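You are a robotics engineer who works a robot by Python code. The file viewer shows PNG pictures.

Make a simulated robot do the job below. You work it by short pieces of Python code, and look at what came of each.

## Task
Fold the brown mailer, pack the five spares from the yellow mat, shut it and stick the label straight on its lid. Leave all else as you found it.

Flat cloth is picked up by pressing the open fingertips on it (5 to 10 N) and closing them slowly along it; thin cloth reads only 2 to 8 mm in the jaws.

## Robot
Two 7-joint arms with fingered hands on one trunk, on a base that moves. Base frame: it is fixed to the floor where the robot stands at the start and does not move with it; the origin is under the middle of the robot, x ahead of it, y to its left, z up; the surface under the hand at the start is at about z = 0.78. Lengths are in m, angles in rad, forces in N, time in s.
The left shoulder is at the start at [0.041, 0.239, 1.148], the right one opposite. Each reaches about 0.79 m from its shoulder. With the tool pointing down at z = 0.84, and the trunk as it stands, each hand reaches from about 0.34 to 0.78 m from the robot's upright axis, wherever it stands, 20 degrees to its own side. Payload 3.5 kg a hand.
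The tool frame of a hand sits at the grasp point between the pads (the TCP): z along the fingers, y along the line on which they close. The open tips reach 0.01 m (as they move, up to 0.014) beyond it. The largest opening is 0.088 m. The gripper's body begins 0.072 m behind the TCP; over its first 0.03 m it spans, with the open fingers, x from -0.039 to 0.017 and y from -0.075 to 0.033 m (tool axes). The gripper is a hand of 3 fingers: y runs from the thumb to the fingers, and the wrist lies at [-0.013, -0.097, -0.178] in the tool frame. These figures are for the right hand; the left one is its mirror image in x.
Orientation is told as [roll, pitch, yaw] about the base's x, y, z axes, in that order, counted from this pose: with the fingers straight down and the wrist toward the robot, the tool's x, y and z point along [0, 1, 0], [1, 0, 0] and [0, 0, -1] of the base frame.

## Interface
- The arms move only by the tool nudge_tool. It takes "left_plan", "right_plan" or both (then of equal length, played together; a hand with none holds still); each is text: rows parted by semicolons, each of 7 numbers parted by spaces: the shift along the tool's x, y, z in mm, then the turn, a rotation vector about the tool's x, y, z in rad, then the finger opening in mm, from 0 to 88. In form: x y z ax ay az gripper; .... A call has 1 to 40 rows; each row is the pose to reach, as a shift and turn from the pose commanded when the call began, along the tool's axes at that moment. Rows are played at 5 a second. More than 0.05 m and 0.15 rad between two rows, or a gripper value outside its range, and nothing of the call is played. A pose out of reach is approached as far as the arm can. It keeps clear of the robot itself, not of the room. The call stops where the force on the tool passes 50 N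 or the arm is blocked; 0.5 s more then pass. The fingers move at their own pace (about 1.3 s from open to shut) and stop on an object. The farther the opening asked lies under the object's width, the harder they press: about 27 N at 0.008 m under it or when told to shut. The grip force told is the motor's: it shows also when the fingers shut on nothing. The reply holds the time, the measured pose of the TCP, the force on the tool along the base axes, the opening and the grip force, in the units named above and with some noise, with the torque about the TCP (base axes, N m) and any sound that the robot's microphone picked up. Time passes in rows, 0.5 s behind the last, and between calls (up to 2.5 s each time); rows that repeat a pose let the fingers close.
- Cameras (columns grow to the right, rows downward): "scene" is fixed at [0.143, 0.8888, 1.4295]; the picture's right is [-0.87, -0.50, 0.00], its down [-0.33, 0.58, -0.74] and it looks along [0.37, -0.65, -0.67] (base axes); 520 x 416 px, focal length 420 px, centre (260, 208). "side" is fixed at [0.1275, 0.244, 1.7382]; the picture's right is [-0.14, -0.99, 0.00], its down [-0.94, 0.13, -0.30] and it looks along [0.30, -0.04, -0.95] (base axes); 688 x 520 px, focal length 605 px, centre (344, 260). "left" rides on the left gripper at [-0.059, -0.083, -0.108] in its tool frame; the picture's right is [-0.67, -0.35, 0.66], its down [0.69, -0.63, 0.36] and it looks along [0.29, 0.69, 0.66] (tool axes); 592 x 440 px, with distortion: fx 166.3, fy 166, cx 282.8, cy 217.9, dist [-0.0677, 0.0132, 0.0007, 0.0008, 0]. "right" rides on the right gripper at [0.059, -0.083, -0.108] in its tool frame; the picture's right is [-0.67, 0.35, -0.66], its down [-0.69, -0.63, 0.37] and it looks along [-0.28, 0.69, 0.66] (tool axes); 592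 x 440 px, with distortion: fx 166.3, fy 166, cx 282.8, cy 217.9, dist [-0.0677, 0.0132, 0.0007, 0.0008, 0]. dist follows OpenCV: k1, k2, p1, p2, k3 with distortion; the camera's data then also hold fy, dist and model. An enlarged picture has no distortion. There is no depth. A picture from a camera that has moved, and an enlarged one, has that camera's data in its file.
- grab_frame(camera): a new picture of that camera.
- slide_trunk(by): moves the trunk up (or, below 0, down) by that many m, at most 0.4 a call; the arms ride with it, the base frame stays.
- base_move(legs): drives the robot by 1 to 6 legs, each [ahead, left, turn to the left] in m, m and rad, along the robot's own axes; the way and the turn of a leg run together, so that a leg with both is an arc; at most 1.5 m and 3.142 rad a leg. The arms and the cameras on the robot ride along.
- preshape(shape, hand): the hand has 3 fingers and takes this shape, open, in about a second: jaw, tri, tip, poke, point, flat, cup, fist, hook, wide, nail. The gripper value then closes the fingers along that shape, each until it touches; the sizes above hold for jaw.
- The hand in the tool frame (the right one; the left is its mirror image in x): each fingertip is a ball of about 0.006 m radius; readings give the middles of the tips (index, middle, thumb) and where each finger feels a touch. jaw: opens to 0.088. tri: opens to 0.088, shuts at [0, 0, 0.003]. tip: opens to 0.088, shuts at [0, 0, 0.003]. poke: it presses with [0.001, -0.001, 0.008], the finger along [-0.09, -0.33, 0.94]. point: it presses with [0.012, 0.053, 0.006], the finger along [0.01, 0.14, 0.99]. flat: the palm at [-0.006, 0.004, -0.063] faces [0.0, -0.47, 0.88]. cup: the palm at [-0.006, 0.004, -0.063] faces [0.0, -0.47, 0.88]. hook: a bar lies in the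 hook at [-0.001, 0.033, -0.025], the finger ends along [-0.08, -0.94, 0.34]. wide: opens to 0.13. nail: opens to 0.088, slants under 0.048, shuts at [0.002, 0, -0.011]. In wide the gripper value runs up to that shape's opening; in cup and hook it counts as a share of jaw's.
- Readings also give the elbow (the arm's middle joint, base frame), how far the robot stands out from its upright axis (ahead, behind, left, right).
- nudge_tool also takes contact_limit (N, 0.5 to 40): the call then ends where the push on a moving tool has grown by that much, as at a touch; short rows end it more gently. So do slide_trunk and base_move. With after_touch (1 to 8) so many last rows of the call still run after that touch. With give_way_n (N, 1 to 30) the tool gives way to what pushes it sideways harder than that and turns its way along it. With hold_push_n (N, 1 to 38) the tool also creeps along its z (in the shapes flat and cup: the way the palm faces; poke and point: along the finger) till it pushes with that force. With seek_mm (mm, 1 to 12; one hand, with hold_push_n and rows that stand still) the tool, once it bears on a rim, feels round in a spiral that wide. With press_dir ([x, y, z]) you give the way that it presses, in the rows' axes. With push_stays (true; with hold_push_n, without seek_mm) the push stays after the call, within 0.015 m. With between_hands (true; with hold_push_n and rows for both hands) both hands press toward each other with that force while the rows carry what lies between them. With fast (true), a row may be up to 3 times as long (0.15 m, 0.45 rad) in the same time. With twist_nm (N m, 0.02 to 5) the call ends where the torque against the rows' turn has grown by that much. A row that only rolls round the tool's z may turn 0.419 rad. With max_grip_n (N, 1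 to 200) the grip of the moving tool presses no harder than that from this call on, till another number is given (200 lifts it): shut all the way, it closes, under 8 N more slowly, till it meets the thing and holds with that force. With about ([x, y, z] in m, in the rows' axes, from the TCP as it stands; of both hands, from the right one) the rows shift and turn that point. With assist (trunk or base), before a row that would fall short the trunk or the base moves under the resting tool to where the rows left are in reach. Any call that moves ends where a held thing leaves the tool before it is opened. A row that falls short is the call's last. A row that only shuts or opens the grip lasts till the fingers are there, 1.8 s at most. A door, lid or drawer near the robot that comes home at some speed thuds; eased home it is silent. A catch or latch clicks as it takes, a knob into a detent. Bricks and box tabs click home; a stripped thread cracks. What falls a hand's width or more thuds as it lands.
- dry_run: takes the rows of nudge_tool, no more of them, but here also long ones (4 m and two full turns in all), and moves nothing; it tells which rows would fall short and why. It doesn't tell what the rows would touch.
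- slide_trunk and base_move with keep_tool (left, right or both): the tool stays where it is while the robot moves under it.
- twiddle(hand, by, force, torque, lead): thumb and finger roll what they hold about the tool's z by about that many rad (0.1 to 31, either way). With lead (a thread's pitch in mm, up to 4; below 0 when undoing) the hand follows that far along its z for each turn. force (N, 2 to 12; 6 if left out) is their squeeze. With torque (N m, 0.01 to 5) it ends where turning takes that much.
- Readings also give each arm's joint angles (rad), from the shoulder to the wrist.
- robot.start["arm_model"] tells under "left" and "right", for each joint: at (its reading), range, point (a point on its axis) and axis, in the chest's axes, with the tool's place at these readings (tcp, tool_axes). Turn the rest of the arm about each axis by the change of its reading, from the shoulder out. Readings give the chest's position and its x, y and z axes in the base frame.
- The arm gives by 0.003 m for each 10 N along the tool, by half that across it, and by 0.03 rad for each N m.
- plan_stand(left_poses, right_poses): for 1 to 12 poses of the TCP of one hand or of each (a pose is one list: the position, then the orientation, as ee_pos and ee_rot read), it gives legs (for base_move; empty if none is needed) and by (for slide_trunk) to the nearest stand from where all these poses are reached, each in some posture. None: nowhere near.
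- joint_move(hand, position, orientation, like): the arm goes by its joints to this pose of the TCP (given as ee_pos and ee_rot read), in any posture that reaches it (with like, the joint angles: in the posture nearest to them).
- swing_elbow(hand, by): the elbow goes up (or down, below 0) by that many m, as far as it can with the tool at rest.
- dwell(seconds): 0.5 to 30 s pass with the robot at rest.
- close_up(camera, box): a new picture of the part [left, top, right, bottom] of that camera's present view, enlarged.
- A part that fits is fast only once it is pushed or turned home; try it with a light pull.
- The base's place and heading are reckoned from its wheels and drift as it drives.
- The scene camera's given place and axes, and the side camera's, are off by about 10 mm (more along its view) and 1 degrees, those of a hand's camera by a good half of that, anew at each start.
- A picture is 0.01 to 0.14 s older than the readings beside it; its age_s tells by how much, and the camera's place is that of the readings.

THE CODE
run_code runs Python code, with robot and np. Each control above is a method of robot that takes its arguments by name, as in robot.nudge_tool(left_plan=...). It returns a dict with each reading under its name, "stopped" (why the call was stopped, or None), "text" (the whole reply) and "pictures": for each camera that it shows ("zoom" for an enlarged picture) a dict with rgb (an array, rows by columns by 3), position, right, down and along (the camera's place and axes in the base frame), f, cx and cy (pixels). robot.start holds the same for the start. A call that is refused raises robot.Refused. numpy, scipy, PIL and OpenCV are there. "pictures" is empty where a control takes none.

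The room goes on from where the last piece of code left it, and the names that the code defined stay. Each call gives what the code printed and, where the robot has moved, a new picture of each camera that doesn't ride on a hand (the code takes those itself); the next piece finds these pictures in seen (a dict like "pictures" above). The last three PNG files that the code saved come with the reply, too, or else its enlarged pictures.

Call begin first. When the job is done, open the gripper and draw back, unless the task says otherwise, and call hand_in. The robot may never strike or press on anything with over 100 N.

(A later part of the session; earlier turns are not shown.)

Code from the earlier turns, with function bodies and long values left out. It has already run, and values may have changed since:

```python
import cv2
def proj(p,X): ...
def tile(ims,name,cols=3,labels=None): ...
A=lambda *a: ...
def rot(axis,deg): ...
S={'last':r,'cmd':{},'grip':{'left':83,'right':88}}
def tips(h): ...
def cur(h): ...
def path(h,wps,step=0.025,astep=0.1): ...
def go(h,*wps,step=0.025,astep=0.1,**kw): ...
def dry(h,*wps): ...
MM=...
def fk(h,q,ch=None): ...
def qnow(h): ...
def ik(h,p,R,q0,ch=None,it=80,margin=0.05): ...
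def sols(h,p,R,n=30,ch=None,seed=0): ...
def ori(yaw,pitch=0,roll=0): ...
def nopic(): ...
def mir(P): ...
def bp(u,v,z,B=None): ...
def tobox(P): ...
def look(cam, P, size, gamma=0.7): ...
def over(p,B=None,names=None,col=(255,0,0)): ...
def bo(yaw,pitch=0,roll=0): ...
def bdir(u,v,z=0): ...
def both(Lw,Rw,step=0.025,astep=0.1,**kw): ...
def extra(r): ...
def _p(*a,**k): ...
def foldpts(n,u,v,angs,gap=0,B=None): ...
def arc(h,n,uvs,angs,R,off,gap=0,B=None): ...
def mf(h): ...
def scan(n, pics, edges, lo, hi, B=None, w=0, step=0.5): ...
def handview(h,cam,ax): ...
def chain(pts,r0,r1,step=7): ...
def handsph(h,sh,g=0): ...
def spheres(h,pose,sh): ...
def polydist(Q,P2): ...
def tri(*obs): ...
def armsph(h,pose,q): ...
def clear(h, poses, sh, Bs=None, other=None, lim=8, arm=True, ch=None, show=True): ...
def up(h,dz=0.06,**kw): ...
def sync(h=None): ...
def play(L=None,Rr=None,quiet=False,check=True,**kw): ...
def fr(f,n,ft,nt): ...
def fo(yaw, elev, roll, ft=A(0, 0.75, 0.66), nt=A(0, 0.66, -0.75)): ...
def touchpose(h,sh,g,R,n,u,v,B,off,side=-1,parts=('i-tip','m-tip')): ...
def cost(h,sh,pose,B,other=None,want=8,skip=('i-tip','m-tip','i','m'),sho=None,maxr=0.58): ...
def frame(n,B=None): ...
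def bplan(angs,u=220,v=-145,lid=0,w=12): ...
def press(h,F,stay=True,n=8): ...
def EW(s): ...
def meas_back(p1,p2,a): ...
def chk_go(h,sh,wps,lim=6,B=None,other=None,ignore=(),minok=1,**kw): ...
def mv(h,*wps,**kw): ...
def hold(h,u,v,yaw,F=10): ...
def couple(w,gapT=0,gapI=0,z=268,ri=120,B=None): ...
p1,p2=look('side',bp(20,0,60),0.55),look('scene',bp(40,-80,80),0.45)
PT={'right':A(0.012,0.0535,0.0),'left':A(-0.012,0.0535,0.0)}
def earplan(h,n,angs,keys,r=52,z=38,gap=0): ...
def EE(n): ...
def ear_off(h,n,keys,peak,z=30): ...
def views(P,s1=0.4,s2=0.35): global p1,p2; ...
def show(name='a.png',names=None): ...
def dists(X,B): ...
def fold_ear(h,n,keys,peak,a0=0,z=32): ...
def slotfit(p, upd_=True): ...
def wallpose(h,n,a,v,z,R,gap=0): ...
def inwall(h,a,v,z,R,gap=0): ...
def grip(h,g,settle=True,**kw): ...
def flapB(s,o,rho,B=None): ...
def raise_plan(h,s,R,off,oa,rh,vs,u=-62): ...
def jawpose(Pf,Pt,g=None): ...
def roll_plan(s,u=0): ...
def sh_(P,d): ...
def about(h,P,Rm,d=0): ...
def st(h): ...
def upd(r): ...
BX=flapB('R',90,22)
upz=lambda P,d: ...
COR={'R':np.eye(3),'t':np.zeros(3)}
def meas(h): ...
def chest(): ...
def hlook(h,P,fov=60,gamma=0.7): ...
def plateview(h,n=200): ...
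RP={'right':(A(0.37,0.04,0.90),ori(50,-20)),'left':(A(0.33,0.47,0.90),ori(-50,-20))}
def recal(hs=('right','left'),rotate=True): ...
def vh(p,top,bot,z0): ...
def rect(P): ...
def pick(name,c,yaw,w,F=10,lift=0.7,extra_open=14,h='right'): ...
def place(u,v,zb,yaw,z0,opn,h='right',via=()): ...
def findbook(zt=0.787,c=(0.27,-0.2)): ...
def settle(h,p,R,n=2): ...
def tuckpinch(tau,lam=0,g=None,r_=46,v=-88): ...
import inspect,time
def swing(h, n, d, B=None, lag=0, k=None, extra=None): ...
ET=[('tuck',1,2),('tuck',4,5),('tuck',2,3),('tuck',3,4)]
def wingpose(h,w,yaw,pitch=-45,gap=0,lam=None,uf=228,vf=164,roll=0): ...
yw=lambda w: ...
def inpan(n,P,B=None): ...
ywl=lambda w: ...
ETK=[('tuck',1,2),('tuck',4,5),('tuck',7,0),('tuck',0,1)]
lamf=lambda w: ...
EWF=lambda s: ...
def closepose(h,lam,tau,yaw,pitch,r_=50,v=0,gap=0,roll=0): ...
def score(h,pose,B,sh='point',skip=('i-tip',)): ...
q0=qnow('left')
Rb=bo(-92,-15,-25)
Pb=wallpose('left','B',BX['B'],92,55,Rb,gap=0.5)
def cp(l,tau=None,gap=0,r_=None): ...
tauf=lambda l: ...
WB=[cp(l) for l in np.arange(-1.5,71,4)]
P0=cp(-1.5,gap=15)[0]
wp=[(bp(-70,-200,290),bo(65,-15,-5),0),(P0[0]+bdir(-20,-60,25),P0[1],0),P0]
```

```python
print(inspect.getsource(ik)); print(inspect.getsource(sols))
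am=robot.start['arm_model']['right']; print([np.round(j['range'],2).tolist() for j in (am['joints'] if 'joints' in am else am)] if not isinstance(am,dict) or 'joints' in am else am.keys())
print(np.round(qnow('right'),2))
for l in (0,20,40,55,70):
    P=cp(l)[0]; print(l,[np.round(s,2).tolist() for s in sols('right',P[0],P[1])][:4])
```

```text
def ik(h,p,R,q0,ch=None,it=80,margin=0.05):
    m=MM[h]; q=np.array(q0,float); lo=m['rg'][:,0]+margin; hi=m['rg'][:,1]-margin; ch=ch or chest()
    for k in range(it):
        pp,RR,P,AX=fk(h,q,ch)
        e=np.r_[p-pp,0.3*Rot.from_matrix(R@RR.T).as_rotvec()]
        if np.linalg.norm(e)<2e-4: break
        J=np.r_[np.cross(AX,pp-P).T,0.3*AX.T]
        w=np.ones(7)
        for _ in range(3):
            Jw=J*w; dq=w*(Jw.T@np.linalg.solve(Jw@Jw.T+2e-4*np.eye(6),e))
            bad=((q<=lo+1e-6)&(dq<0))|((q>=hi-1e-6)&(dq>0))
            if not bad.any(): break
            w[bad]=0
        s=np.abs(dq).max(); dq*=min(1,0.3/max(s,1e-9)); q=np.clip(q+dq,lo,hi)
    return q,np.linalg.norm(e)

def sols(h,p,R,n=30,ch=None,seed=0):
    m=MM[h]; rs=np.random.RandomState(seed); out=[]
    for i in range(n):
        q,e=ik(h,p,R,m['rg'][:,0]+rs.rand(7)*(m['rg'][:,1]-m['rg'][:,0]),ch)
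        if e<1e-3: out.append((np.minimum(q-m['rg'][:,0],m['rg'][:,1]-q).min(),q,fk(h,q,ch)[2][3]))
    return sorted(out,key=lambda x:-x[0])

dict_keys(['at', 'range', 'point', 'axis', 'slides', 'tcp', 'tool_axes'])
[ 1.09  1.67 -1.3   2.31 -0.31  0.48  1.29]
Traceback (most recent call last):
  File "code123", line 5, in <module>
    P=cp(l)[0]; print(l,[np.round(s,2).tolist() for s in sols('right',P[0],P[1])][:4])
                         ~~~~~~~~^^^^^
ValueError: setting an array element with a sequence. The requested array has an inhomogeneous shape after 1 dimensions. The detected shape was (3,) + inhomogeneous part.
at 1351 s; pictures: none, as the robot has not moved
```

```python
print(np.round(MM['right']['rg'].T,2))
def beam(h,posef,stages,starts,steps,q0,width=25,margin=0.12,sh='point',need=0.007,skip=('i-tip',),start_from=None):
    rg=MM[h]['rg']; ch=chest(); Bm=[]
    def ev(s,a,q):
        P,B=posef(s,a); sc=score(h,P,B,sh,skip)[0]
        if sc<need: return None
        q2,e=ik(h,P[0],P[1],q,ch,it=25,margin=margin)
        if e>0.0005: return None
        m=np.minimum(q2-rg[:,0],rg[:,1]-q2).min()
        return q2,-min(sc,0.012)*60-min(m,0.3)*2
    for a in starts:
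        o=ev(stages[0],a,q0)
        if o: Bm.append((o[1]+0.1*np.abs(o[0]-q0).max(),[a],[o[0]]))
    for s in stages[1:]:
        Bm=sorted(Bm,key=lambda t:t[0])[:width]; N={}
        for c,As,Qs in Bm:
            for d in steps:
                a=tuple(np.array(As[-1])+d); o=ev(s,a,Qs[-1])
                if o and np.abs(o[0]-Qs[-1]).max()<0.7:
                    c2=c+o[1]+0.01*np.abs(d).sum()+0.5*np.abs(o[0]-Qs[-1]).max()**2
                    if a not in N or c2<N[a][0]: N[a]=(c2,As+[a],Qs+[o[0]])
        Bm=list(N.values()); print(s,len(Bm),end='; ')
        if not Bm: return None
    return sorted(Bm,key=lambda t:t[0])[0]
rf=lambda l: np.interp(l,[0,70],[56,51])
pf=lambda l,a: closepose('right',l,tauf(l),a[0],a[1],r_=rf(l),v=30,roll=a[2])
import itertools
starts=[(y,p,r_) for y in (30,45,60,75,90) for p in (0,-10,-20) for r_ in (-40,-20,0,20)]
steps=[np.array(d) for d in itertools.product((-15,0,15),(-10,0,10),(-10,0,10))]
t0=time.time(); res=beam('right',pf,[-1.5,10,20,30,40,50,60,70],starts,steps,qnow('right'),width=14); print(time.time()-t0)
if res:
    for a,q in zip(res[1],res[2]): print([int(x) for x in a],np.round(q,2))
```

```text
[[-1.15 -0.4  -2.57  0.03 -2.86 -2.86 -3.  ]
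 [ 2.97  2.57  2.57  2.51  2.86  2.86  3.  ]]
10 86; 20 66; 30 51; 40 33; 50 16; 60 17; 70 23; 27.135059356689453
[90, 0, 0] [ 2.13  0.84 -1.74  1.66 -0.94  0.89  2.25]
[90, 10, 0] [ 2.27  0.78 -1.84  1.75 -1.01  0.91  2.41]
[90, 20, 0] [ 2.36  0.67 -1.9   1.77 -1.06  0.98  2.51]
[90, 30, -10] [ 2.52  0.53 -1.98  1.85 -1.18  0.94  2.68]
[105, 40, -20] [ 2.6   0.38 -2.    1.91 -1.34  0.89  2.58]
[120, 50, -20] [ 2.62  0.24 -2.    1.9  -1.42  0.91  2.45]
[135, 60, -20] [ 2.69  0.08 -2.02  1.92 -1.56  0.87  2.43]
[135, 70, -20] [ 2.74 -0.13 -2.03  1.85 -1.59  0.96  2.49]
at 1351 s; pictures: none, as the robot has not moved
```

```python
rg=MM['right']['rg']
def trace(h,poses,q,margin=0.05):
    out=[]
    for P in poses:
        q,e=ik(h,P[0],P[1],q,None,it=40,margin=margin)
        if e>0.001: return None
        out.append(q)
    return np.array(out)
L_=np.arange(-1.5,71,4)
def cp2(l,a0,a1,v=30,tau=None,gap=0,r_=None):
    t=np.interp(l,[-1.5,55,70],[0,0.9,1]); a=np.array(a0)*(1-t)+np.array(a1)*t
    return closepose('right',l,tauf(l) if tau is None else tau,a[0],a[1],r_=rf(l) if r_ is None else r_,v=v,gap=gap,roll=a[2])
for a0,a1 in (((75,-5,0),(45,-35,-20)),((75,-5,0),(60,-35,-40)),((75,0,0),(45,0,-20)),((60,-5,0),(45,-10,-20)),((75,-5,0),(60,-10,-40))):
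    WB=[cp2(l,a0,a1) for l in L_]; Ps=[a for a,b in WB]
    print(a0,a1,'gap',round(min(score('right',a,b)[0] for a,b in WB)*1000))
    k=0
    for m,q,el in sols('right',Ps[-1][0],Ps[-1][1],n=16):
        T=trace('right',Ps[::-1],q)
        if T is not None:
            print('   ',round(np.minimum(T-rg[:,0],rg[:,1]-T).min(),2),np.round(T[-1],2),np.round(T[0],2),np.round(el,2),round(np.abs(np.diff(T,axis=0)).max(),2)); k+=1
            if k>3: break
```

```text
(75, -5, 0) (45, -35, -20) gap 12
(75, -5, 0) (60, -35, -40) gap 12
(75, 0, 0) (45, 0, -20) gap 10
(60, -5, 0) (45, -10, -20) gap 11
    0.05 [ 1.06 -0.03 -0.16  2.    2.56  2.78  1.88] [ 0.39  0.11 -1.06  2.39  2.02  2.15  2.58] [ 0.05 -0.    0.83] 0.08
(75, -5, 0) (60, -10, -40) gap 12
    0.05 [ 1.1  -0.05 -0.05  1.85  2.67  2.81  1.59] [-0.16 -0.12 -0.98  2.37  2.12  1.43  2.09] [-0.11  0.06  0.84] 0.19
    0.05 [ 1.1  -0.05 -0.05  1.85  2.67  2.81  1.59] [ 0.21  0.1  -1.08  2.39  2.02  1.76  2.34] [-0.   -0.01  0.82] 0.29
at 1351 s; pictures: none, as the robot has not moved
```

```python
def pfb(l,a):
    P,B=pf(l,a)
    if not(20<=a[0]<=100 and -60<=a[1]<=20 and -50<=a[2]<=20): P=(P[0]-A(0,0,0.3),P[1],0)
    return P,B
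t0=time.time(); res=beam('right',pfb,[-1.5,10,20,30,40,50,60,70],starts,steps,qnow('right'),width=14,margin=0.06); print(time.time()-t0)
if res:
    for a,q in zip(res[1],res[2]): print([int(x) for x in a],np.round(q,2),np.round(fk('right',q,chest())[2][[3,5]],2).tolist())
print(chest())
```

```text
10 60; 20 41; 30 27; 40 16; 50 15; 60 20; 70 29; 28.412548065185547
[90, 0, -20] [ 2.42  0.85 -2.04  1.92 -1.07  0.39  2.57] [[0.21, -0.07, 1.34], [0.34, 0.15, 1.22]]
[90, 0, -10] [ 2.33  0.87 -1.97  1.95 -0.99  0.48  2.52] [[0.22, -0.08, 1.33], [0.33, 0.15, 1.2]]
[90, 0, -10] [ 2.4   0.84 -2.06  2.06 -1.04  0.32  2.68] [[0.21, -0.07, 1.34], [0.3, 0.15, 1.18]]
[90, 10, -10] [ 2.52  0.69 -2.14  2.07 -1.05  0.37  2.78] [[0.2, -0.02, 1.36], [0.28, 0.19, 1.18]]
[90, 10, -20] [ 2.83  0.35 -2.45  2.22 -0.77 -0.21  2.94] [[0.14, 0.09, 1.4], [0.24, 0.19, 1.15]]
[90, 10, -30] [ 2.91  0.12 -2.47  2.33 -0.22 -0.58  2.65] [[0.11, 0.15, 1.39], [0.2, 0.19, 1.11]]
[90, 10, -40] [ 2.89 -0.05 -2.42  2.39  0.17 -0.92  2.52] [[0.11, 0.2, 1.35], [0.16, 0.19, 1.07]]
[90, 10, -50] [ 2.86 -0.27 -2.37  2.4   0.47 -1.26  2.54] [[0.1, 0.24, 1.31], [0.13, 0.18, 1.03]]
(array([-0.0624,  0.2406,  1.1278]), array([[ 0.9858,  0.0274,  0.1659],
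       [-0.027 ,  0.9996, -0.005 ],
       [-0.1659,  0.0005,  0.9861]]))
at 1351 s; pictures: none, as the robot has not moved
```

```python
q0=qnow('right')
out=[]
for v in (-80,-60,-40):
  for a0 in ((90,-30,0),(90,-20,0),(80,-25,0),(80,-15,0),(70,-15,0),(90,-15,0),(80,-30,-15)):
    for a1 in ((75,-45,-30),(65,-45,-30),(75,-35,-40),(60,-35,-30),(85,-45,-30),(75,-55,-40)):
        WB=[cp2(l,a0,a1,v=v) for l in L_[::2]]; g=min(score('right',a,b)[0] for a,b in WB)
        if g<0.004: continue
        Ps=[a for a,b in WB]; T=trace('right',path('right',[Ps[0]],0.04,0.2)+Ps,q0)
        if T is not None: out.append((v,a0,a1,round(g*1000),round(np.minimum(T-rg[:,0],rg[:,1]-T).min(),2)))
for o in out: print(o)
```

```text
at 1351 s; pictures: none, as the robot has not moved
```

```python
def traceN(h,poses,q,margin=0.05,ch=None):
    for k,P in enumerate(poses):
        q,e=ik(h,P[0],P[1],q,ch,it=40,margin=margin)
        if e>0.001: return k,np.round(q,2)
    return 'ok',np.round(q,2)
for v in (-85,-40):
  for a0,a1 in (((90,-25,0),(75,-45,-30)),((80,-15,0),(60,-35,-30)),((80,-15,0),(75,-35,-40))):
        WB=[cp2(l,a0,a1,v=v) for l in L_[::2]]; sc=[score('right',a,b) for a,b in WB]
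        Ps=[a for a,b in WB]; pre=path('right',[Ps[0]],0.04,0.2)
        print(v,a0,a1,[round(s[0]*1000) for s in sc],min(sc)[1],len(pre),traceN('right',pre+Ps,q0))
P,R_,_,_=fk('right',q0,chest()); print(np.round(fk('right',q0,chest())[2],3))
```

```text
-85 (90, -25, 0) (75, -45, -30) [13, 13, 13, 13, 13, 12, 13, 13, 12, 5] m/oR 4 (9, array([ 0.79,  1.4 , -1.1 ,  2.46, -0.4 , -0.18,  1.36]))
-85 (80, -15, 0) (60, -35, -30) [14, 14, 14, 14, 14, 14, 14, 14, 14, 13] m/oR 4 (7, array([ 2.39,  1.25, -2.52,  2.46, -0.75, -0.41,  2.5 ]))
-85 (80, -15, 0) (75, -35, -40) [14, 14, 14, 14, 14, 14, 14, 14, 14, 9] t-tip/F 4 (8, array([ 2.24,  1.22, -2.52,  2.46, -0.8 , -0.61,  2.41]))
-40 (90, -25, 0) (75, -45, -30) [0, -2, -2, -5, -6, -6, -3, 1, 2, -6] m/tuck 5 ('ok', array([ 1.36,  0.83, -2.25,  2.31, -0.7 , -1.55,  2.25]))
-40 (80, -15, 0) (60, -35, -30) [5, 6, 7, 7, 8, 10, 12, 13, 14, 9] t/tuck 5 (9, array([ 2.34,  0.89, -2.52,  2.46, -0.43, -0.89,  2.59]))
-40 (80, -15, 0) (75, -35, -40) [5, 6, 6, 7, 6, 7, 8, 10, 10, 3] m/F 5 (9, array([ 2.32,  0.93, -2.52,  2.46, -0.53, -0.86,  2.5 ]))
[[-0.03   0.064  1.122]
 [-0.013 -0.     1.129]
 [ 0.003 -0.088  1.144]
 [ 0.068 -0.29   1.168]
 [ 0.139 -0.241  1.126]
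 [ 0.246 -0.1    1.046]
 [ 0.256 -0.05   1.025]]
at 1351 s; pictures: none, as the robot has not moved
```

```python
print({k:S['last'][k] for k in S['last'] if 'base' in k or 'stands' in k or 'out' in k or 'trunk' in k})
c0,Rc=chest(); b0=A(c0[0]-0.025,c0[1],0)
def chm(dx,dy,dth):
    Rz=rot((0,0,1),np.degrees(dth)); return (b0+A(dx,dy,0)+Rz@(c0-b0),Rz@Rc)
for mvv in ((-0.07,0,-0.26),(-0.08,0,-0.35),(-0.1,0,-0.4),(-0.08,-0.05,-0.3),(-0.12,0,0)):
    ch=chm(*mvv); print(mvv,'left',ik('left',Pb[0]+bdir(8,15,0),Pb[1],qnow('left'),ch)[1].round(4))
    for v in (0,30):
      for a0,a1 in (((60,-5,-5),(45,-35,-20)),((75,-5,0),(55,-35,-30))):
        WB=[cp2(l,a0,a1,v=v) for l in L_[::2]]; Ps=[a for a,b in WB]; pre=path('right',[Ps[0]],0.04,0.2)
        T=trace.__globals__['traceN']('right',pre+Ps,q0,ch=ch); print('    ',v,a0,a1,len(pre),T)
```

```text
{'trunk travel left (down, up)': [-0.207, 0.248], 'stands out': [0.673, 0.253, 0.401, 0.598]}
(-0.07, 0, -0.26) left 0.0061
     0 (60, -5, -5) (45, -35, -20) 5 ('ok', array([ 2.06,  0.01, -2.32,  2.1 ,  0.5 , -1.85,  2.95]))
     0 (75, -5, 0) (55, -35, -30) 6 ('ok', array([ 1.98,  0.08, -2.31,  2.09,  0.37, -1.86,  2.74]))
     30 (60, -5, -5) (45, -35, -20) 6 ('ok', array([ 2.1 , -0.08, -2.27,  2.03,  0.57, -1.81,  2.95]))
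     30 (75, -5, 0) (55, -35, -30) 6 ('ok', array([ 2.08, -0.07, -2.31,  2.02,  0.5 , -1.85,  2.83]))
(-0.08, 0, -0.35) left 0.0025
     0 (60, -5, -5) (45, -35, -20) 5 ('ok', array([ 2.13, -0.08, -2.32,  2.01,  0.43, -1.7 ,  2.95]))
     0 (75, -5, 0) (55, -35, -30) 6 ('ok', array([ 2.01,  0.02, -2.29,  2.  ,  0.28, -1.7 ,  2.68]))
     30 (60, -5, -5) (45, -35, -20) 6 ('ok', array([ 2.18, -0.16, -2.28,  1.94,  0.5 , -1.67,  2.95]))
     30 (75, -5, 0) (55, -35, -30) 6 ('ok', array([ 2.11, -0.11, -2.29,  1.93,  0.4 , -1.7 ,  2.77]))
(-0.1, 0, -0.4) left 0.0155
     0 (60, -5, -5) (45, -35, -20) 5 ('ok', array([ 2.18, -0.12, -2.33,  1.91,  0.36, -1.56,  2.95]))
     0 (75, -5, 0) (55, -35, -30) 6 ('ok', array([ 2.03, -0.  , -2.28,  1.9 ,  0.2 , -1.56,  2.65]))
     30 (60, -5, -5) (45, -35, -20) 6 ('ok', array([ 2.23, -0.21, -2.3 ,  1.85,  0.43, -1.53,  2.95]))
     30 (75, -5, 0) (55, -35, -30) 6 ('ok', array([ 2.12, -0.13, -2.28,  1.84,  0.31, -1.56,  2.73]))
(-0.08, -0.05, -0.3) left 0.0246
     0 (60, -5, -5) (45, -35, -20) 5 ('ok', array([ 2.18, -0.17, -2.26,  1.93,  0.57, -1.69,  2.95]))
     0 (75, -5, 0) (55, -35, -30) 6 ('ok', array([ 2.15, -0.16, -2.29,  1.92,  0.5 , -1.74,  2.84]))
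     30 (60, -5, -5) (45, -35, -20) 6 ('ok', array([ 2.24, -0.26, -2.23,  1.85,  0.63, -1.63,  2.95]))
     30 (75, -5, 0) (55, -35, -30) 6 ('ok', array([ 2.28, -0.31, -2.29,  1.84,  0.61, -1.67,  2.92]))
(-0.12, 0, 0) left 0.0953
     0 (60, -5, -5) (45, -35, -20) 5 ('ok', array([ 1.94,  0.29, -2.38,  2.16,  0.5 , -1.92,  2.95]))
     0 (75, -5, 0) (55, -35, -30) 6 ('ok', array([ 1.87,  0.36, -2.36,  2.15,  0.36, -1.92,  2.73]))
     30 (60, -5, -5) (45, -35, -20) 6 ('ok', array([ 1.97,  0.2 , -2.34,  2.1 ,  0.57, -1.89,  2.95]))
     30 (75, -5, 0) (55, -35, -30) 6 ('ok', array([ 1.97,  0.19, -2.38,  2.09,  0.51, -1.93,  2.86]))
at 1351 s; pictures: none, as the robot has not moved
```

```python
mv('left',(Pb[0]+bdir(8,20,5),Rb,0),(Pb[0]+bdir(5,75,40),bo(-88,-22,-20),0),(A(0.36,0.58,0.93),ori(-65,-22),0),(A(0.30,0.63,0.93),ori(-40,-20),0))
r=upd(robot.base_move(legs=[[-0.065,0,0],[0,0.02,-0.33]])); sync(); print(r['stopped'],[l for l in r['text'].split('\n') if 'base' in l.lower()][:2])
print(np.round(cur('left')[0],3),np.round(cur('right')[0],3),RP)
mv('left',(RP['left'][0]+A(0,0.02,0.0),RP['left'][1],0))
mv('right',(A(0.27,0.02,0.93),ori(55,-25),0),(RP['right'][0],RP['right'][1],0))
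recal()
recal()
```

```text
None []
[0.344 0.506 0.931] [ 0.135 -0.009  0.941] {'right': (array([0.37, 0.04, 0.9 ]), array([[-0.766 ,  0.604 ,  0.2198],
       [ 0.6428,  0.7198,  0.262 ],
       [ 0.    ,  0.342 , -0.9397]])), 'left': (array([0.33, 0.47, 0.9 ]), array([[ 0.766 ,  0.604 ,  0.2198],
       [ 0.6428, -0.7198, -0.262 ],
       [ 0.    ,  0.342 , -0.9397]]))}
right match 0.98 shift mm [ 0.3 -1.2  0. ]
left match 0.99 shift mm [ 0.  -1.3  0. ]
turn deg 0.03
right match 0.97 shift mm [ 0.  -0.4  0. ]
left match 0.98 shift mm [-0.  0.  0.]
turn deg 0.0
at 1363 s; pictures: scene, side, 1473_zoom.png, 1475_zoom.png, 1476_zoom.png
```

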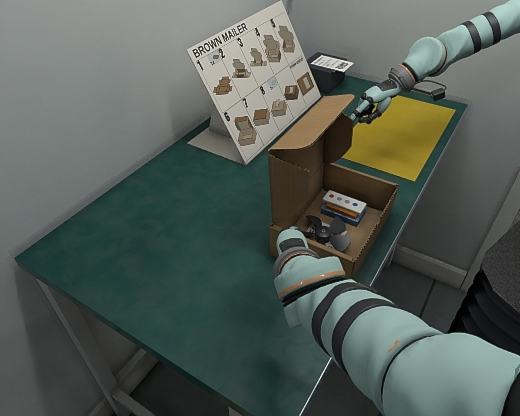

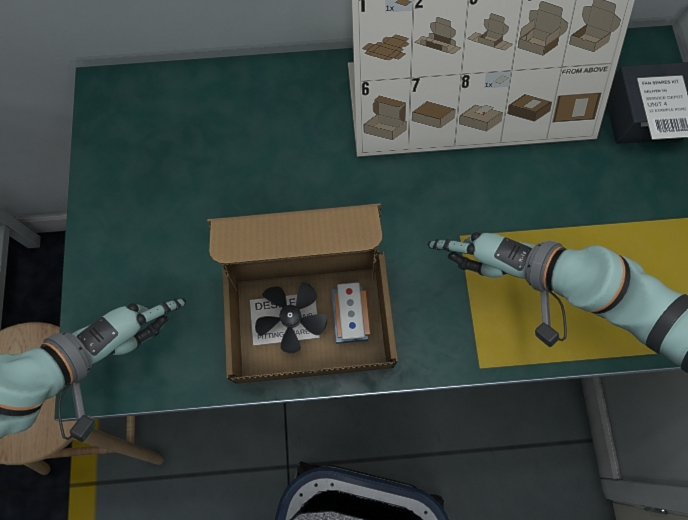

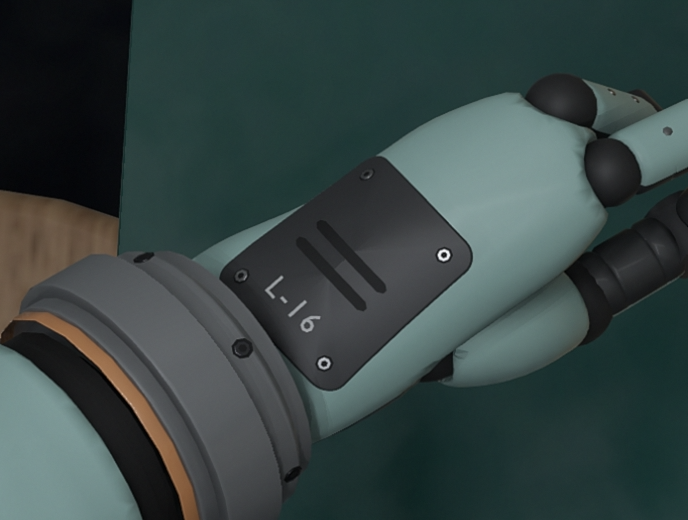

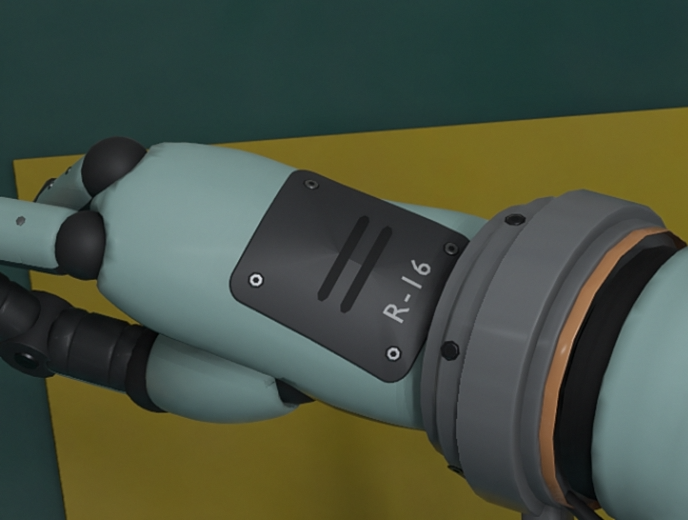

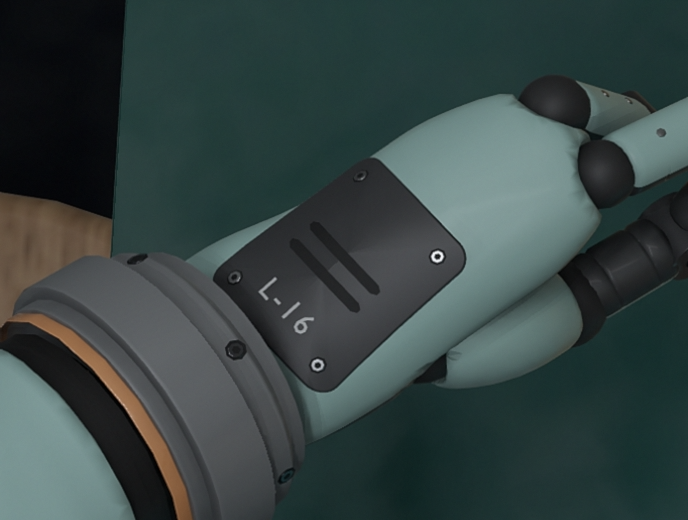

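```python
mv('left',(A(0.37,0.54,0.90),bo(-70,-20,-10),0),(Pb[0]+bdir(5,65,35),bo(-88,-20,-20),0),(Pb[0]+bdir(8,20,5),Rb,0),(Pb[0]+bdir(6,0,0),Rb,0))
r=go('left',Pb,step=0.002,contact_limit=1.0); st('left')
for v,a0,a1 in ((20,(75,-5,0),(55,-35,-30)),(20,(60,-5,-5),(45,-35,-20)),(0,(75,-5,0),(60,-35,-35))):
    WB=[cp2(l,a0,a1,v=v) for l in np.linspace(-1.5,70,9)]
    clear('right',[a for a,b in WB],'point',[b for a,b in WB],other=('left',cur('left'),'point'),lim=12,arm=False)
    P0=cp2(-1.5,a0,a1,v=v,gap=15)[0]
    wp=[(bp(-20,-230,280),bo(70,-15,0),0),(P0[0]+bdir(-10,-60,20),P0[1],0),P0]
    dry('right',*wp,*[a for a,b in WB]);
nopic()
```

```text
L [0.4409 0.4074 0.8172] rpy [-25.  -15.1 -93.5] F [0.4, 0.7, 0.1] w 0.0 g 0.0 
l F [ 0.   -0.29 -0.04] w 0.0 g 0.1 [[91.8, 89.0, 55.1], [133.4, 153.2, 72.8], [99.8, 121.1, 68.7]]
right gaps i-tip/tuck:-1@0 i-tip/F:8@8 i/tuck:10@8 i/F:11@8 | unreach []
every row is in reach
right fingertips at the last pose, as now bent (base frame): [[0.256, 0.295, 0.871], [0.203, 0.236, 0.88], [0.226, 0.277, 0.87]]
right gaps i-tip/tuck:-1@8 i-tip/F:8@8 i/tuck:9@8 i/F:12@8 | unreach []
every row is in reach
right fingertips at the last pose, as now bent (base frame): [[0.256, 0.295, 0.871], [0.2, 0.239, 0.88], [0.225, 0.279, 0.872]]
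right gaps i-tip/tuck:-1@0 i/tuck:10@8 i-tip/F:11@8 m/F:12@8 | unreach []
every row is in reach
right fingertips at the last pose, as now bent (base frame): [[0.255, 0.275, 0.871], [0.205, 0.215, 0.879], [0.226, 0.256, 0.869]]
at 1368 s; pictures: scene, side, n.png
```

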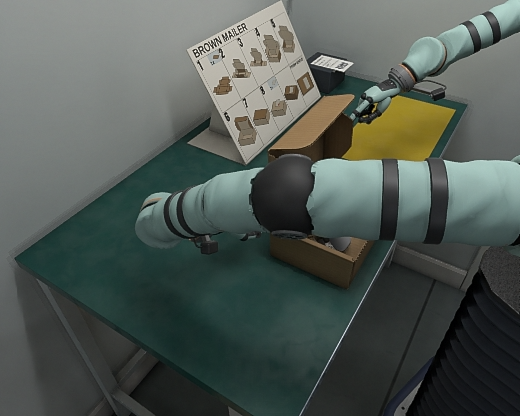

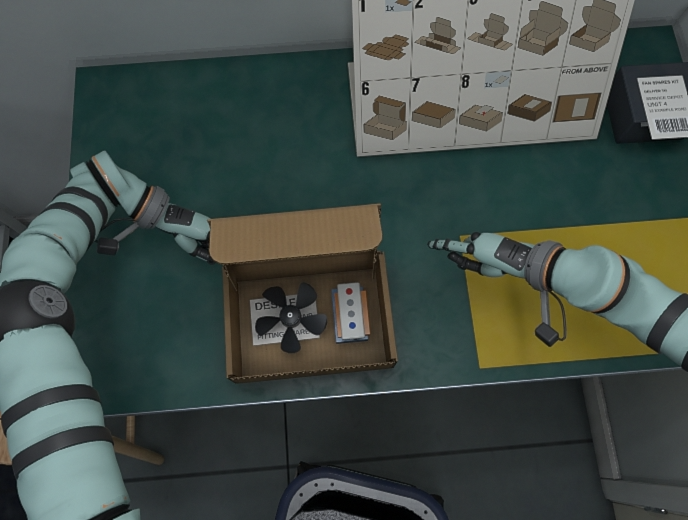

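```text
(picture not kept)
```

```python
v,a0,a1=20,(75,-5,0),(55,-35,-30)
C=lambda l,**k: cp2(l,a0,a1,v=v,**k)
P0=C(-1.5,gap=15)[0]
mv('right',(bp(-20,-230,280),bo(70,-15,0),0),(P0[0]+bdir(-10,-60,20),P0[1],0),P0)
r=go('right',*[C(l)[0] for l in np.arange(-1.5,36,3)],contact_limit=10); st('right'); st('left')
BX.update(lid=34.5,tuck=tauf(34.5))
views(bp(0,0,120),0.45,0.45)
pl=hlook('left',bp(20,60,130),100); pr=hlook('right',bp(0,0,130),100)
tile([over(p1),over(p2),over(pl),over(pr)],'a.png',2)
```

```text
R [0.2718 0.2422 0.9477] rpy [-17.3 -22.2  62.3] F [-0.2, 0.3, 0.8] w 0.0 g 0.2 
r F [-0.01 -0.03 -0.03] w 0.0 g 0.1 [[-48.6, 19.6, 183.9], [-76.2, -49.2, 210.8], [-71.1, -5.8, 191.1]]
l F [ 0.31 -0.45  0.2 ] w 0.0 g 0.1 [[91.9, 89.1, 55.0], [133.5, 153.3, 72.7], [99.9, 121.2, 68.6]]
at 1380 s; pictures: scene, side, a.png
```

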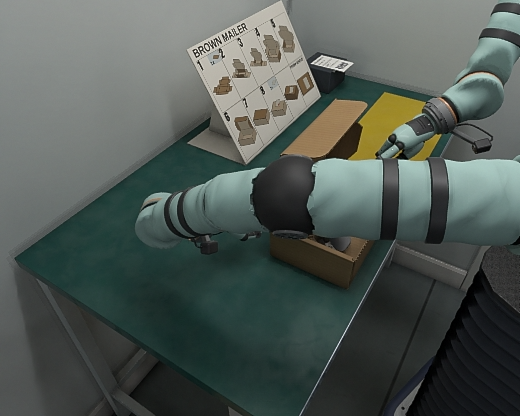

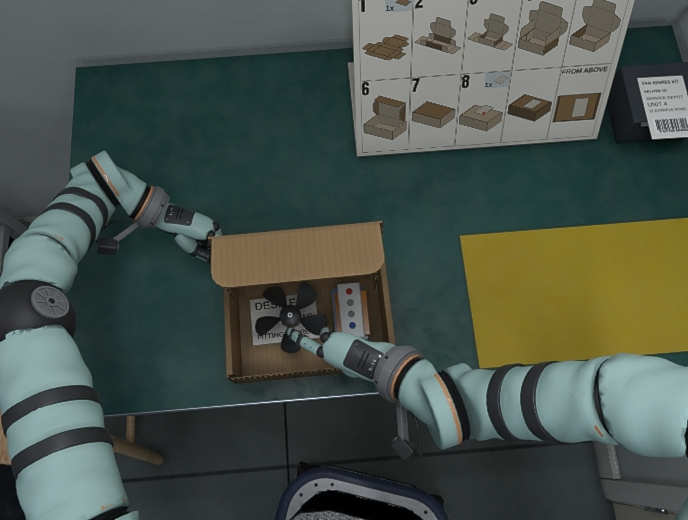

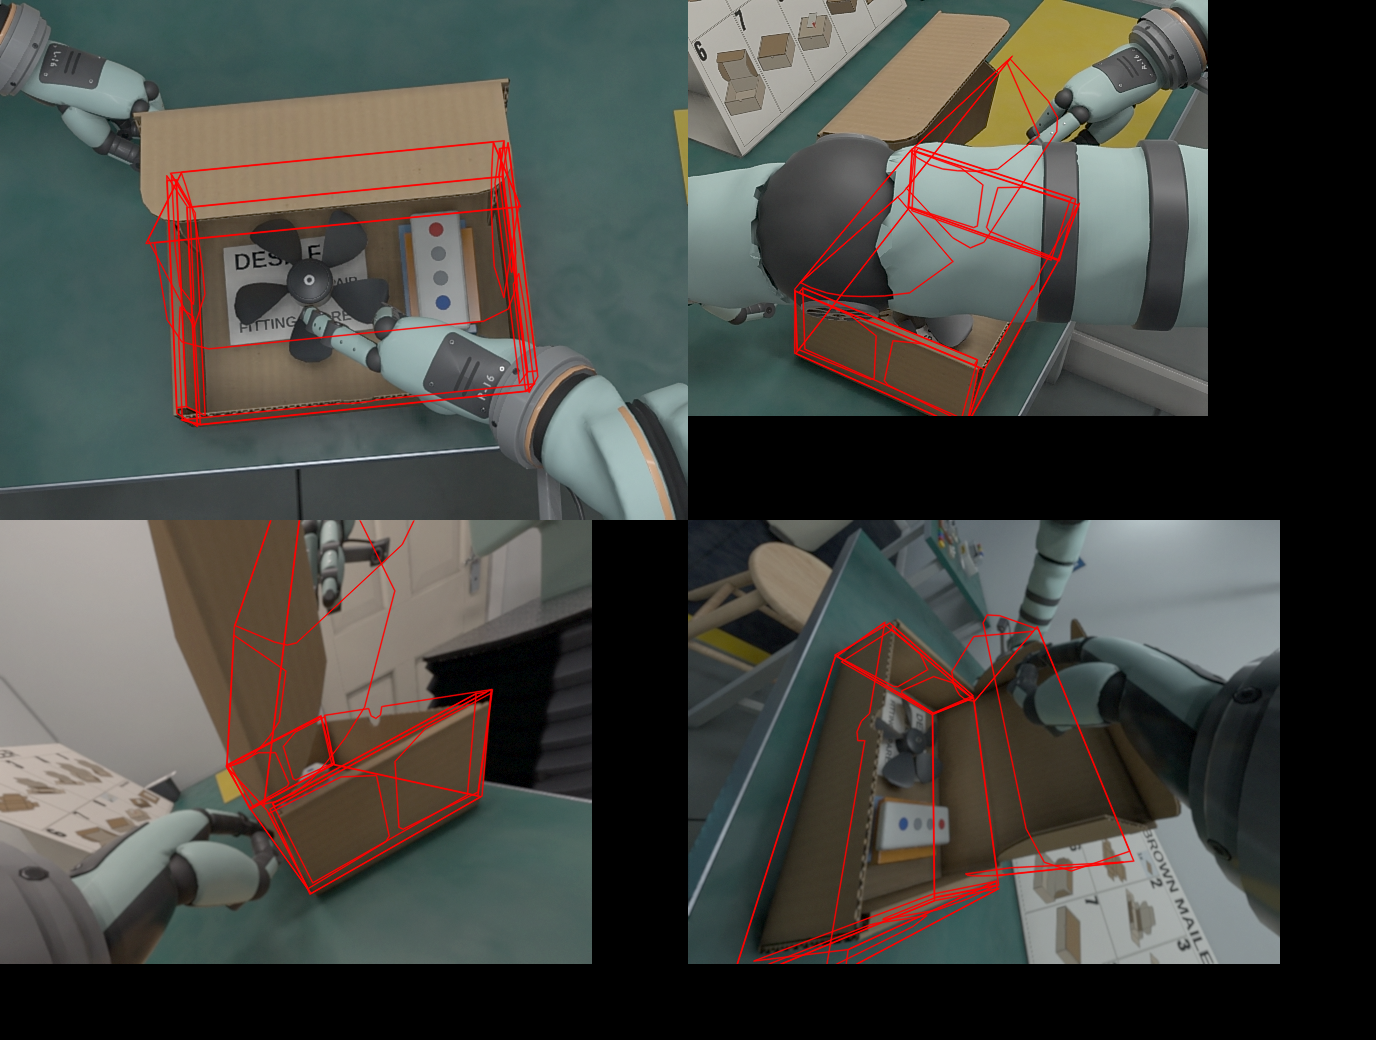

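```python
BX.update(lid=7,tuck=75)
BX['lid']=scan('lid',[p1,p2],ETK,-5,25)
BX['tuck']=scan('tuck',[p1,p2],ET,60,100)
T=tips('right')[0]; Tm=meas('right')[0]+meas('right')[1]@PT['right']; print(tobox(T),tobox(Tm),tobox(C(34.5)[0][0]+C(34.5)[0][1]@PT['right']))
pz=look('side',T,0.2); im=pz['im'].copy()
for Q in tips('right'):
    u_,v_=proj(pz,Q)[0]; cv2.circle(im,(int(u_),int(v_)),int(0.006*pz['f']/np.linalg.norm(Q-pz['position'])),(255,0,0),1)
pr=hlook('right',bp(0,0,130),90); pl=hlook('left',bp(20,60,130),90)
tile([im,over(p1),over(pl),over(pr)],'a.png',2)
print(COR); print(r['text'])
```

```text
scan lid [(7.0, 1577), (-4.0, 370), (17.5, 56)]
scan tuck [(75.5, 955), (63.0, 114), (93.5, 41)]
[-48.5332  19.4666 183.9125] [-48.0193  18.5022 184.2986] [-47.7507  19.8018 187.1749]
{'R': array([[ 1.    ,  0.0014,  0.    ],
       [-0.0014,  1.    ,  0.    ],
       [ 0.    ,  0.    ,  1.    ]]), 't': array([ 0.0001,  0.0015, -0.    ])}
time_s: 1378.5
left_ee_pos: [0.4411, 0.4074, 0.817]
left_ee_rot: [-0.438, -0.264, -1.633]
left_wrist_force: [0.0, 0.1, -0.5]
left_wrist_torque: [-0.01, 0.0, -0.01]
left_gripper_width: 0.0
left_grasp_force: 0.0
left_shape: point
left_fingertips: [[-0.0125, 0.053, -0.0002], [0.0085, -0.0058, -0.0478], [-0.0155, 0.0253, -0.0226]]
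left_joint angles: [1.442, 1.054, -2.133, 0.836, -0.384, 1.728, 0.824]
left_elbow: [0.2941, 0.5556, 1.108]
right_ee_pos: [0.2718, 0.2422, 0.9477]
right_ee_rot: [-0.302, -0.388, 1.087]
right_wrist_force: [-0.2, 0.3, 0.8]
right_wrist_torque: [0.03, 0.02, 0.0]
right_gripper_width: 0.0
right_grasp_force: 0.2
right_shape: point
right_fingertips: [[0.012, 0.0524, 0.0013], [-0.0086, -0.0051, -0.0493], [0.0154, 0.0256, -0.0213]]
right_joint angles: [2.347, 0.447, -2.176, 2.115, -0.136, -0.731, 2.478]
right_elbow: [0.0998, -0.0347, 1.3064]
right joints allow a turn about the tool's z of: [1.222, -2.618]
trunk travel left (down, up): [-0.204, 0.25]
robot x, y, heading: [-0.1471, 0.2614, -0.354]
stands out: [0.601, 0.261, 0.556, 0.295]
chest position: [-0.1243, 0.2536, 1.1271]
chest axes: [[0.9241, -0.343, -0.1684], [0.3477, 0.9376, -0.0017], [0.1584, -0.057, 0.9857]]
at 1380 s; pictures: a.png
```

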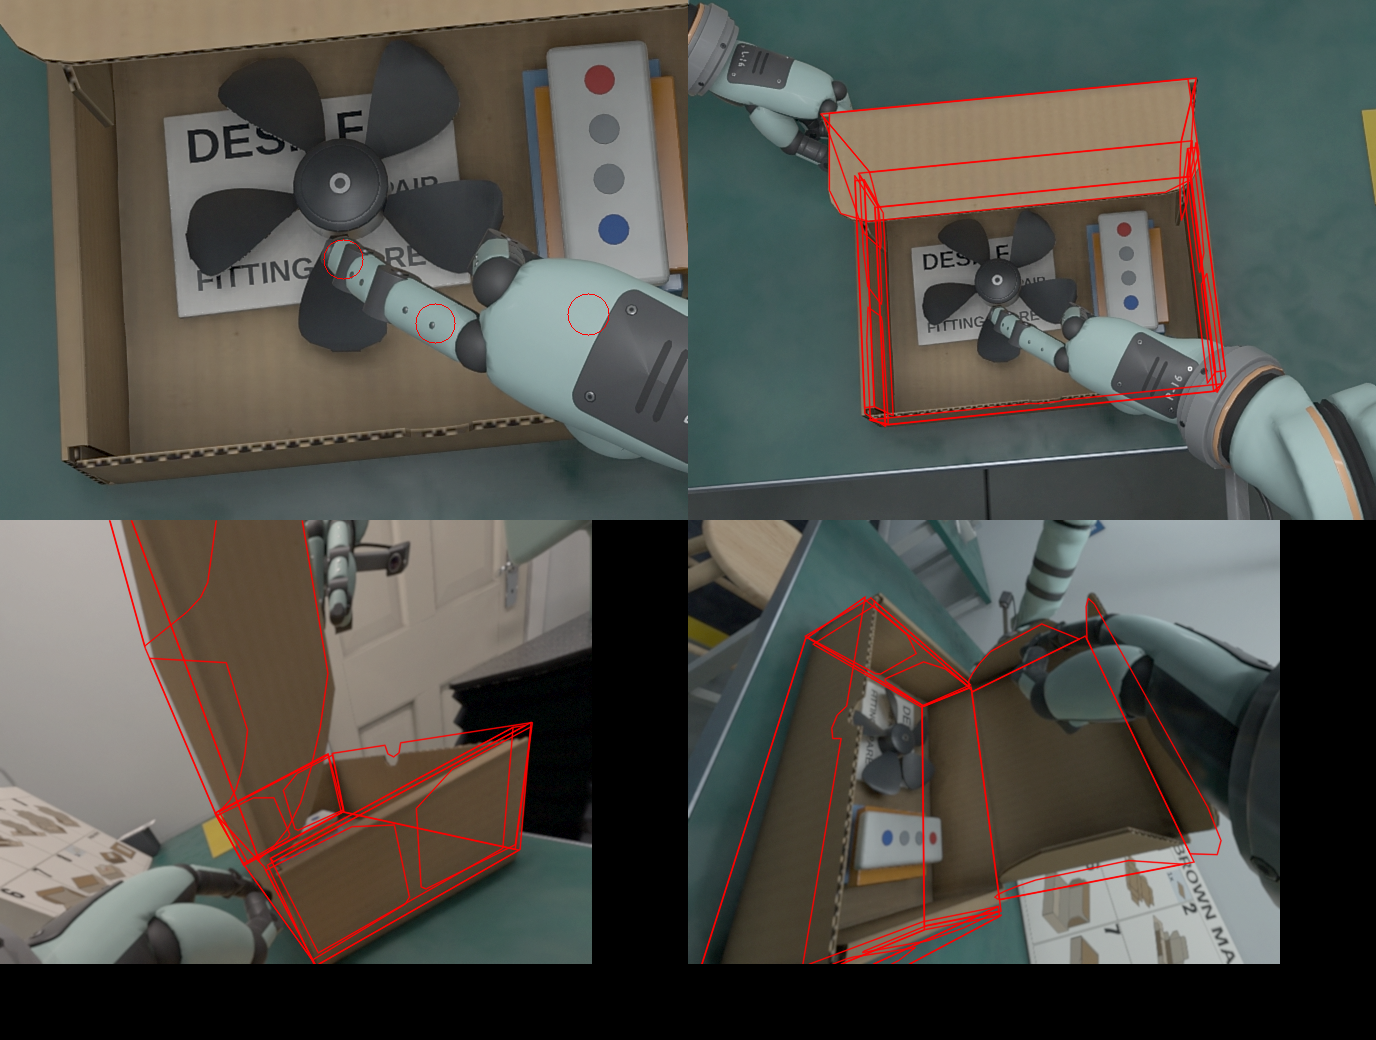

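```python
r=upd(robot.swing_elbow(hand='left',by=-0.14)); print(r['left_elbow'],r['stopped']); sync(); st('left')
L0=BX['lid']
tauf=lambda l: np.interp(l,[L0,30,55,70],[75,90,104,104])
rf=lambda l: np.interp(l,[0,70],[42,38])
P0=C(L0,gap=12)[0]
mv('right',(cur('right')[0]+bdir(-15,0,75),None,0),(P0[0]+bdir(-15,0,15),P0[1],0),P0)
def status(tag=''):
    views(bp(0,0,140),0.45,0.45); best=None
    B=dict(BX)
    ELc=[('tuck',0,1),('tuck',1,2),('tuck',7,0)]
    for k in range(2):
        B['lid']=scanq('lid',[p1,p2],[('tuck',0,1)]+([('tuck',4,5),('tuck',1,2),('tuck',7,0)] if k else []),B['lid']-(12 if k==0 else 3),B['lid']+(12 if k==0 else 3),B)
        B['tuck']=scanq('tuck',[p1,p2],ET+[('tuck',7,0)],60,115,B)
    BX.update(lid=B['lid'],tuck=B['tuck'])
    F=mf('right'); Rn=frame('tuck')[0]
    print(tag,'lid',BX['lid'],'tuck',BX['tuck'],'tip in tuck',np.round(inpan('tuck',tips('right')[0])-A(322.5,0,0),1),'F(r,v,n)',np.round(-Rn.T@F,2))
import io,contextlib
def scanq(*a,**k):
    with contextlib.redirect_stdout(io.StringIO()): return scan(*a,**k)
ims=[]
l=L0
for l2 in (14,22,30):
    r=go('right',*[C(x)[0] for x in np.linspace(l,l2,4)],quiet=True); l=l2; BX['lid']=l2
    status(l2); ims+= [over(p1),over(p2)]
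tile(ims,'a.png',2)
```

```text
[0.2453, 0.5638, 0.9725] None
l F [-0.02  0.37  0.36] w 0.0 g 0.1 [[92.2, 90.4, 54.9], [133.7, 154.6, 72.9], [100.1, 122.5, 68.5]]
14 lid 13.5 tuck 80.5 tip in tuck [44.7 20.  -7.1] F(r,v,n) [ 0.03 -0.27  0.97]
22 lid 21.5 tuck 83.5 tip in tuck [43.5 18.1 -5.9] F(r,v,n) [ 0.8  -0.13  1.55]
30 lid 29.0 tuck 88.0 tip in tuck [43.1 22.3 -2.4] F(r,v,n) [0.84 0.64 2.24]
at 1392 s; pictures: scene, side, a.png
```

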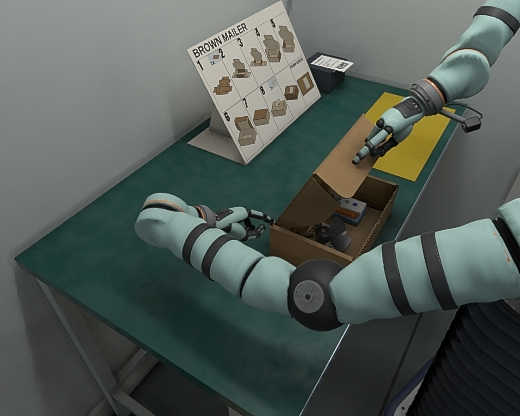

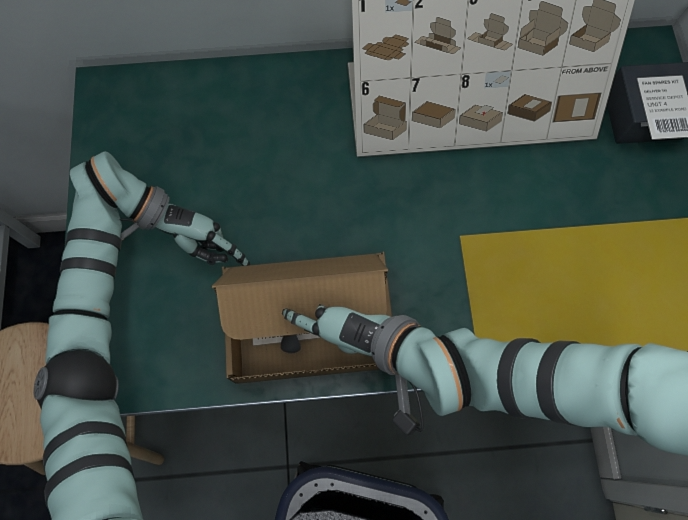

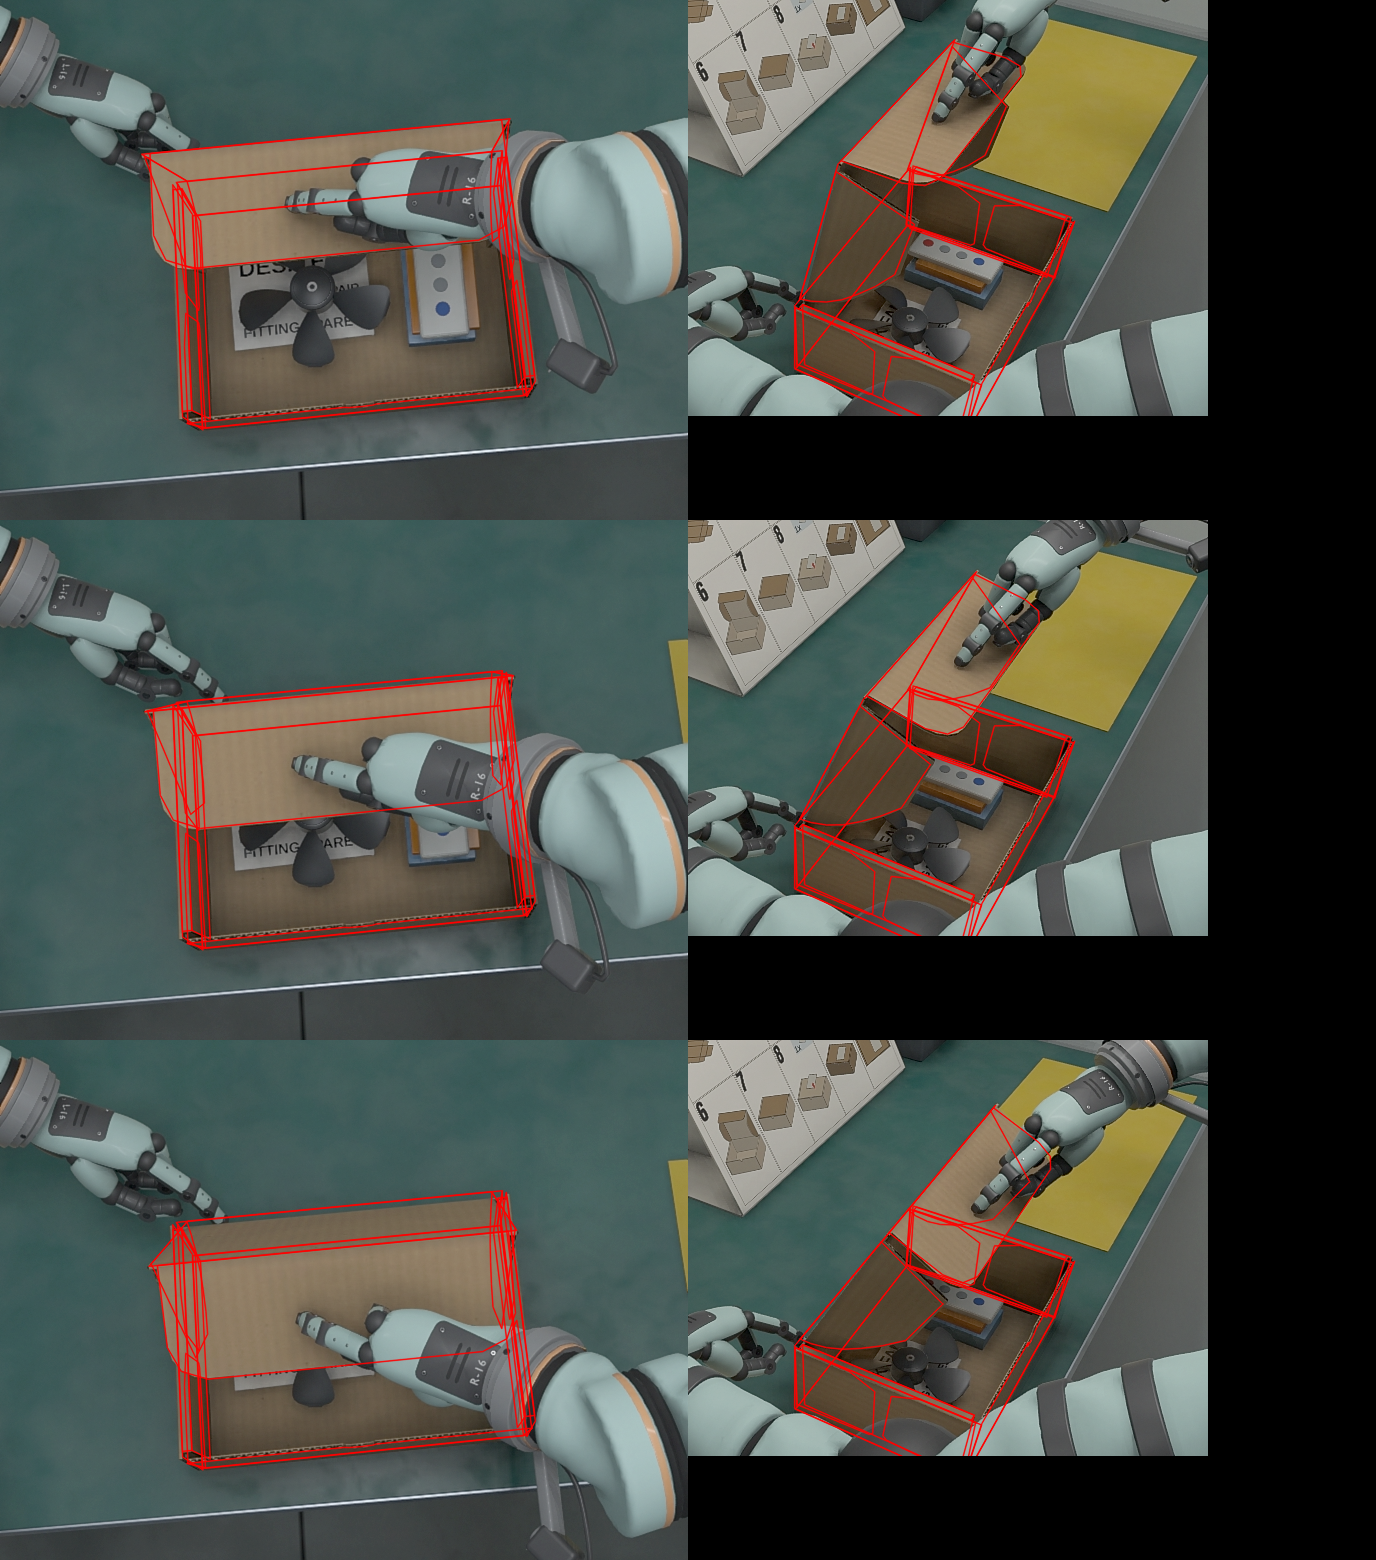

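```python
BX['B']=90.5; BX['lid']=27
status('B90.5')
rf=lambda l: np.interp(l,[30,70],[40,37])
def C2(l,**k):
    B0=BX['B']; BX['B']=88; P=cp2(l,a0,a1,v=v,**k); BX['B']=B0; return P
ims=[]
for l2 in (39,47,55):
    r=go('right',*[C2(x)[0] for x in np.linspace(l,l2,4)[1:]],quiet=True); l=l2; BX['lid']=l2-2
    status(l2); ims+= [over(p1),over(p2)]; st('left')
tile(ims,'a.png',2)
```

```text
B90.5 lid 25.5 tuck 91.0 tip in tuck [42.9 22.1 -3.7] F(r,v,n) [0.84 0.77 2.29]
39 lid 26.5 tuck 97.0 tip in tuck [64.5 20.2 -0.6] F(r,v,n) [ 1.05 -0.75  2.73]
l F [-0.01 -0.01  0.15] w 0.0 g 0.0 [[92.0, 90.4, 55.0], [133.4, 154.6, 73.1], [99.9, 122.5, 68.7]]
47 lid 36.5 tuck 104.0 tip in tuck [59.8 19.2 -5.9] F(r,v,n) [0.94 0.12 2.24]
l F [-0.18 -0.22  0.13] w 0.0 g 0.1 [[92.0, 90.4, 54.9], [133.4, 154.6, 73.0], [99.9, 122.5, 68.6]]
55 lid 47.5 tuck 76.0 tip in tuck [47.5 21.7 22.1] F(r,v,n) [ 0.05 -0.17 -0.07]
l F [-0.04  0.01 -0.09] w 0.0 g 0.0 [[92.2, 90.4, 54.8], [133.6, 154.6, 72.9], [100.1, 122.5, 68.5]]
at 1401 s; pictures: scene, side, a.png
```

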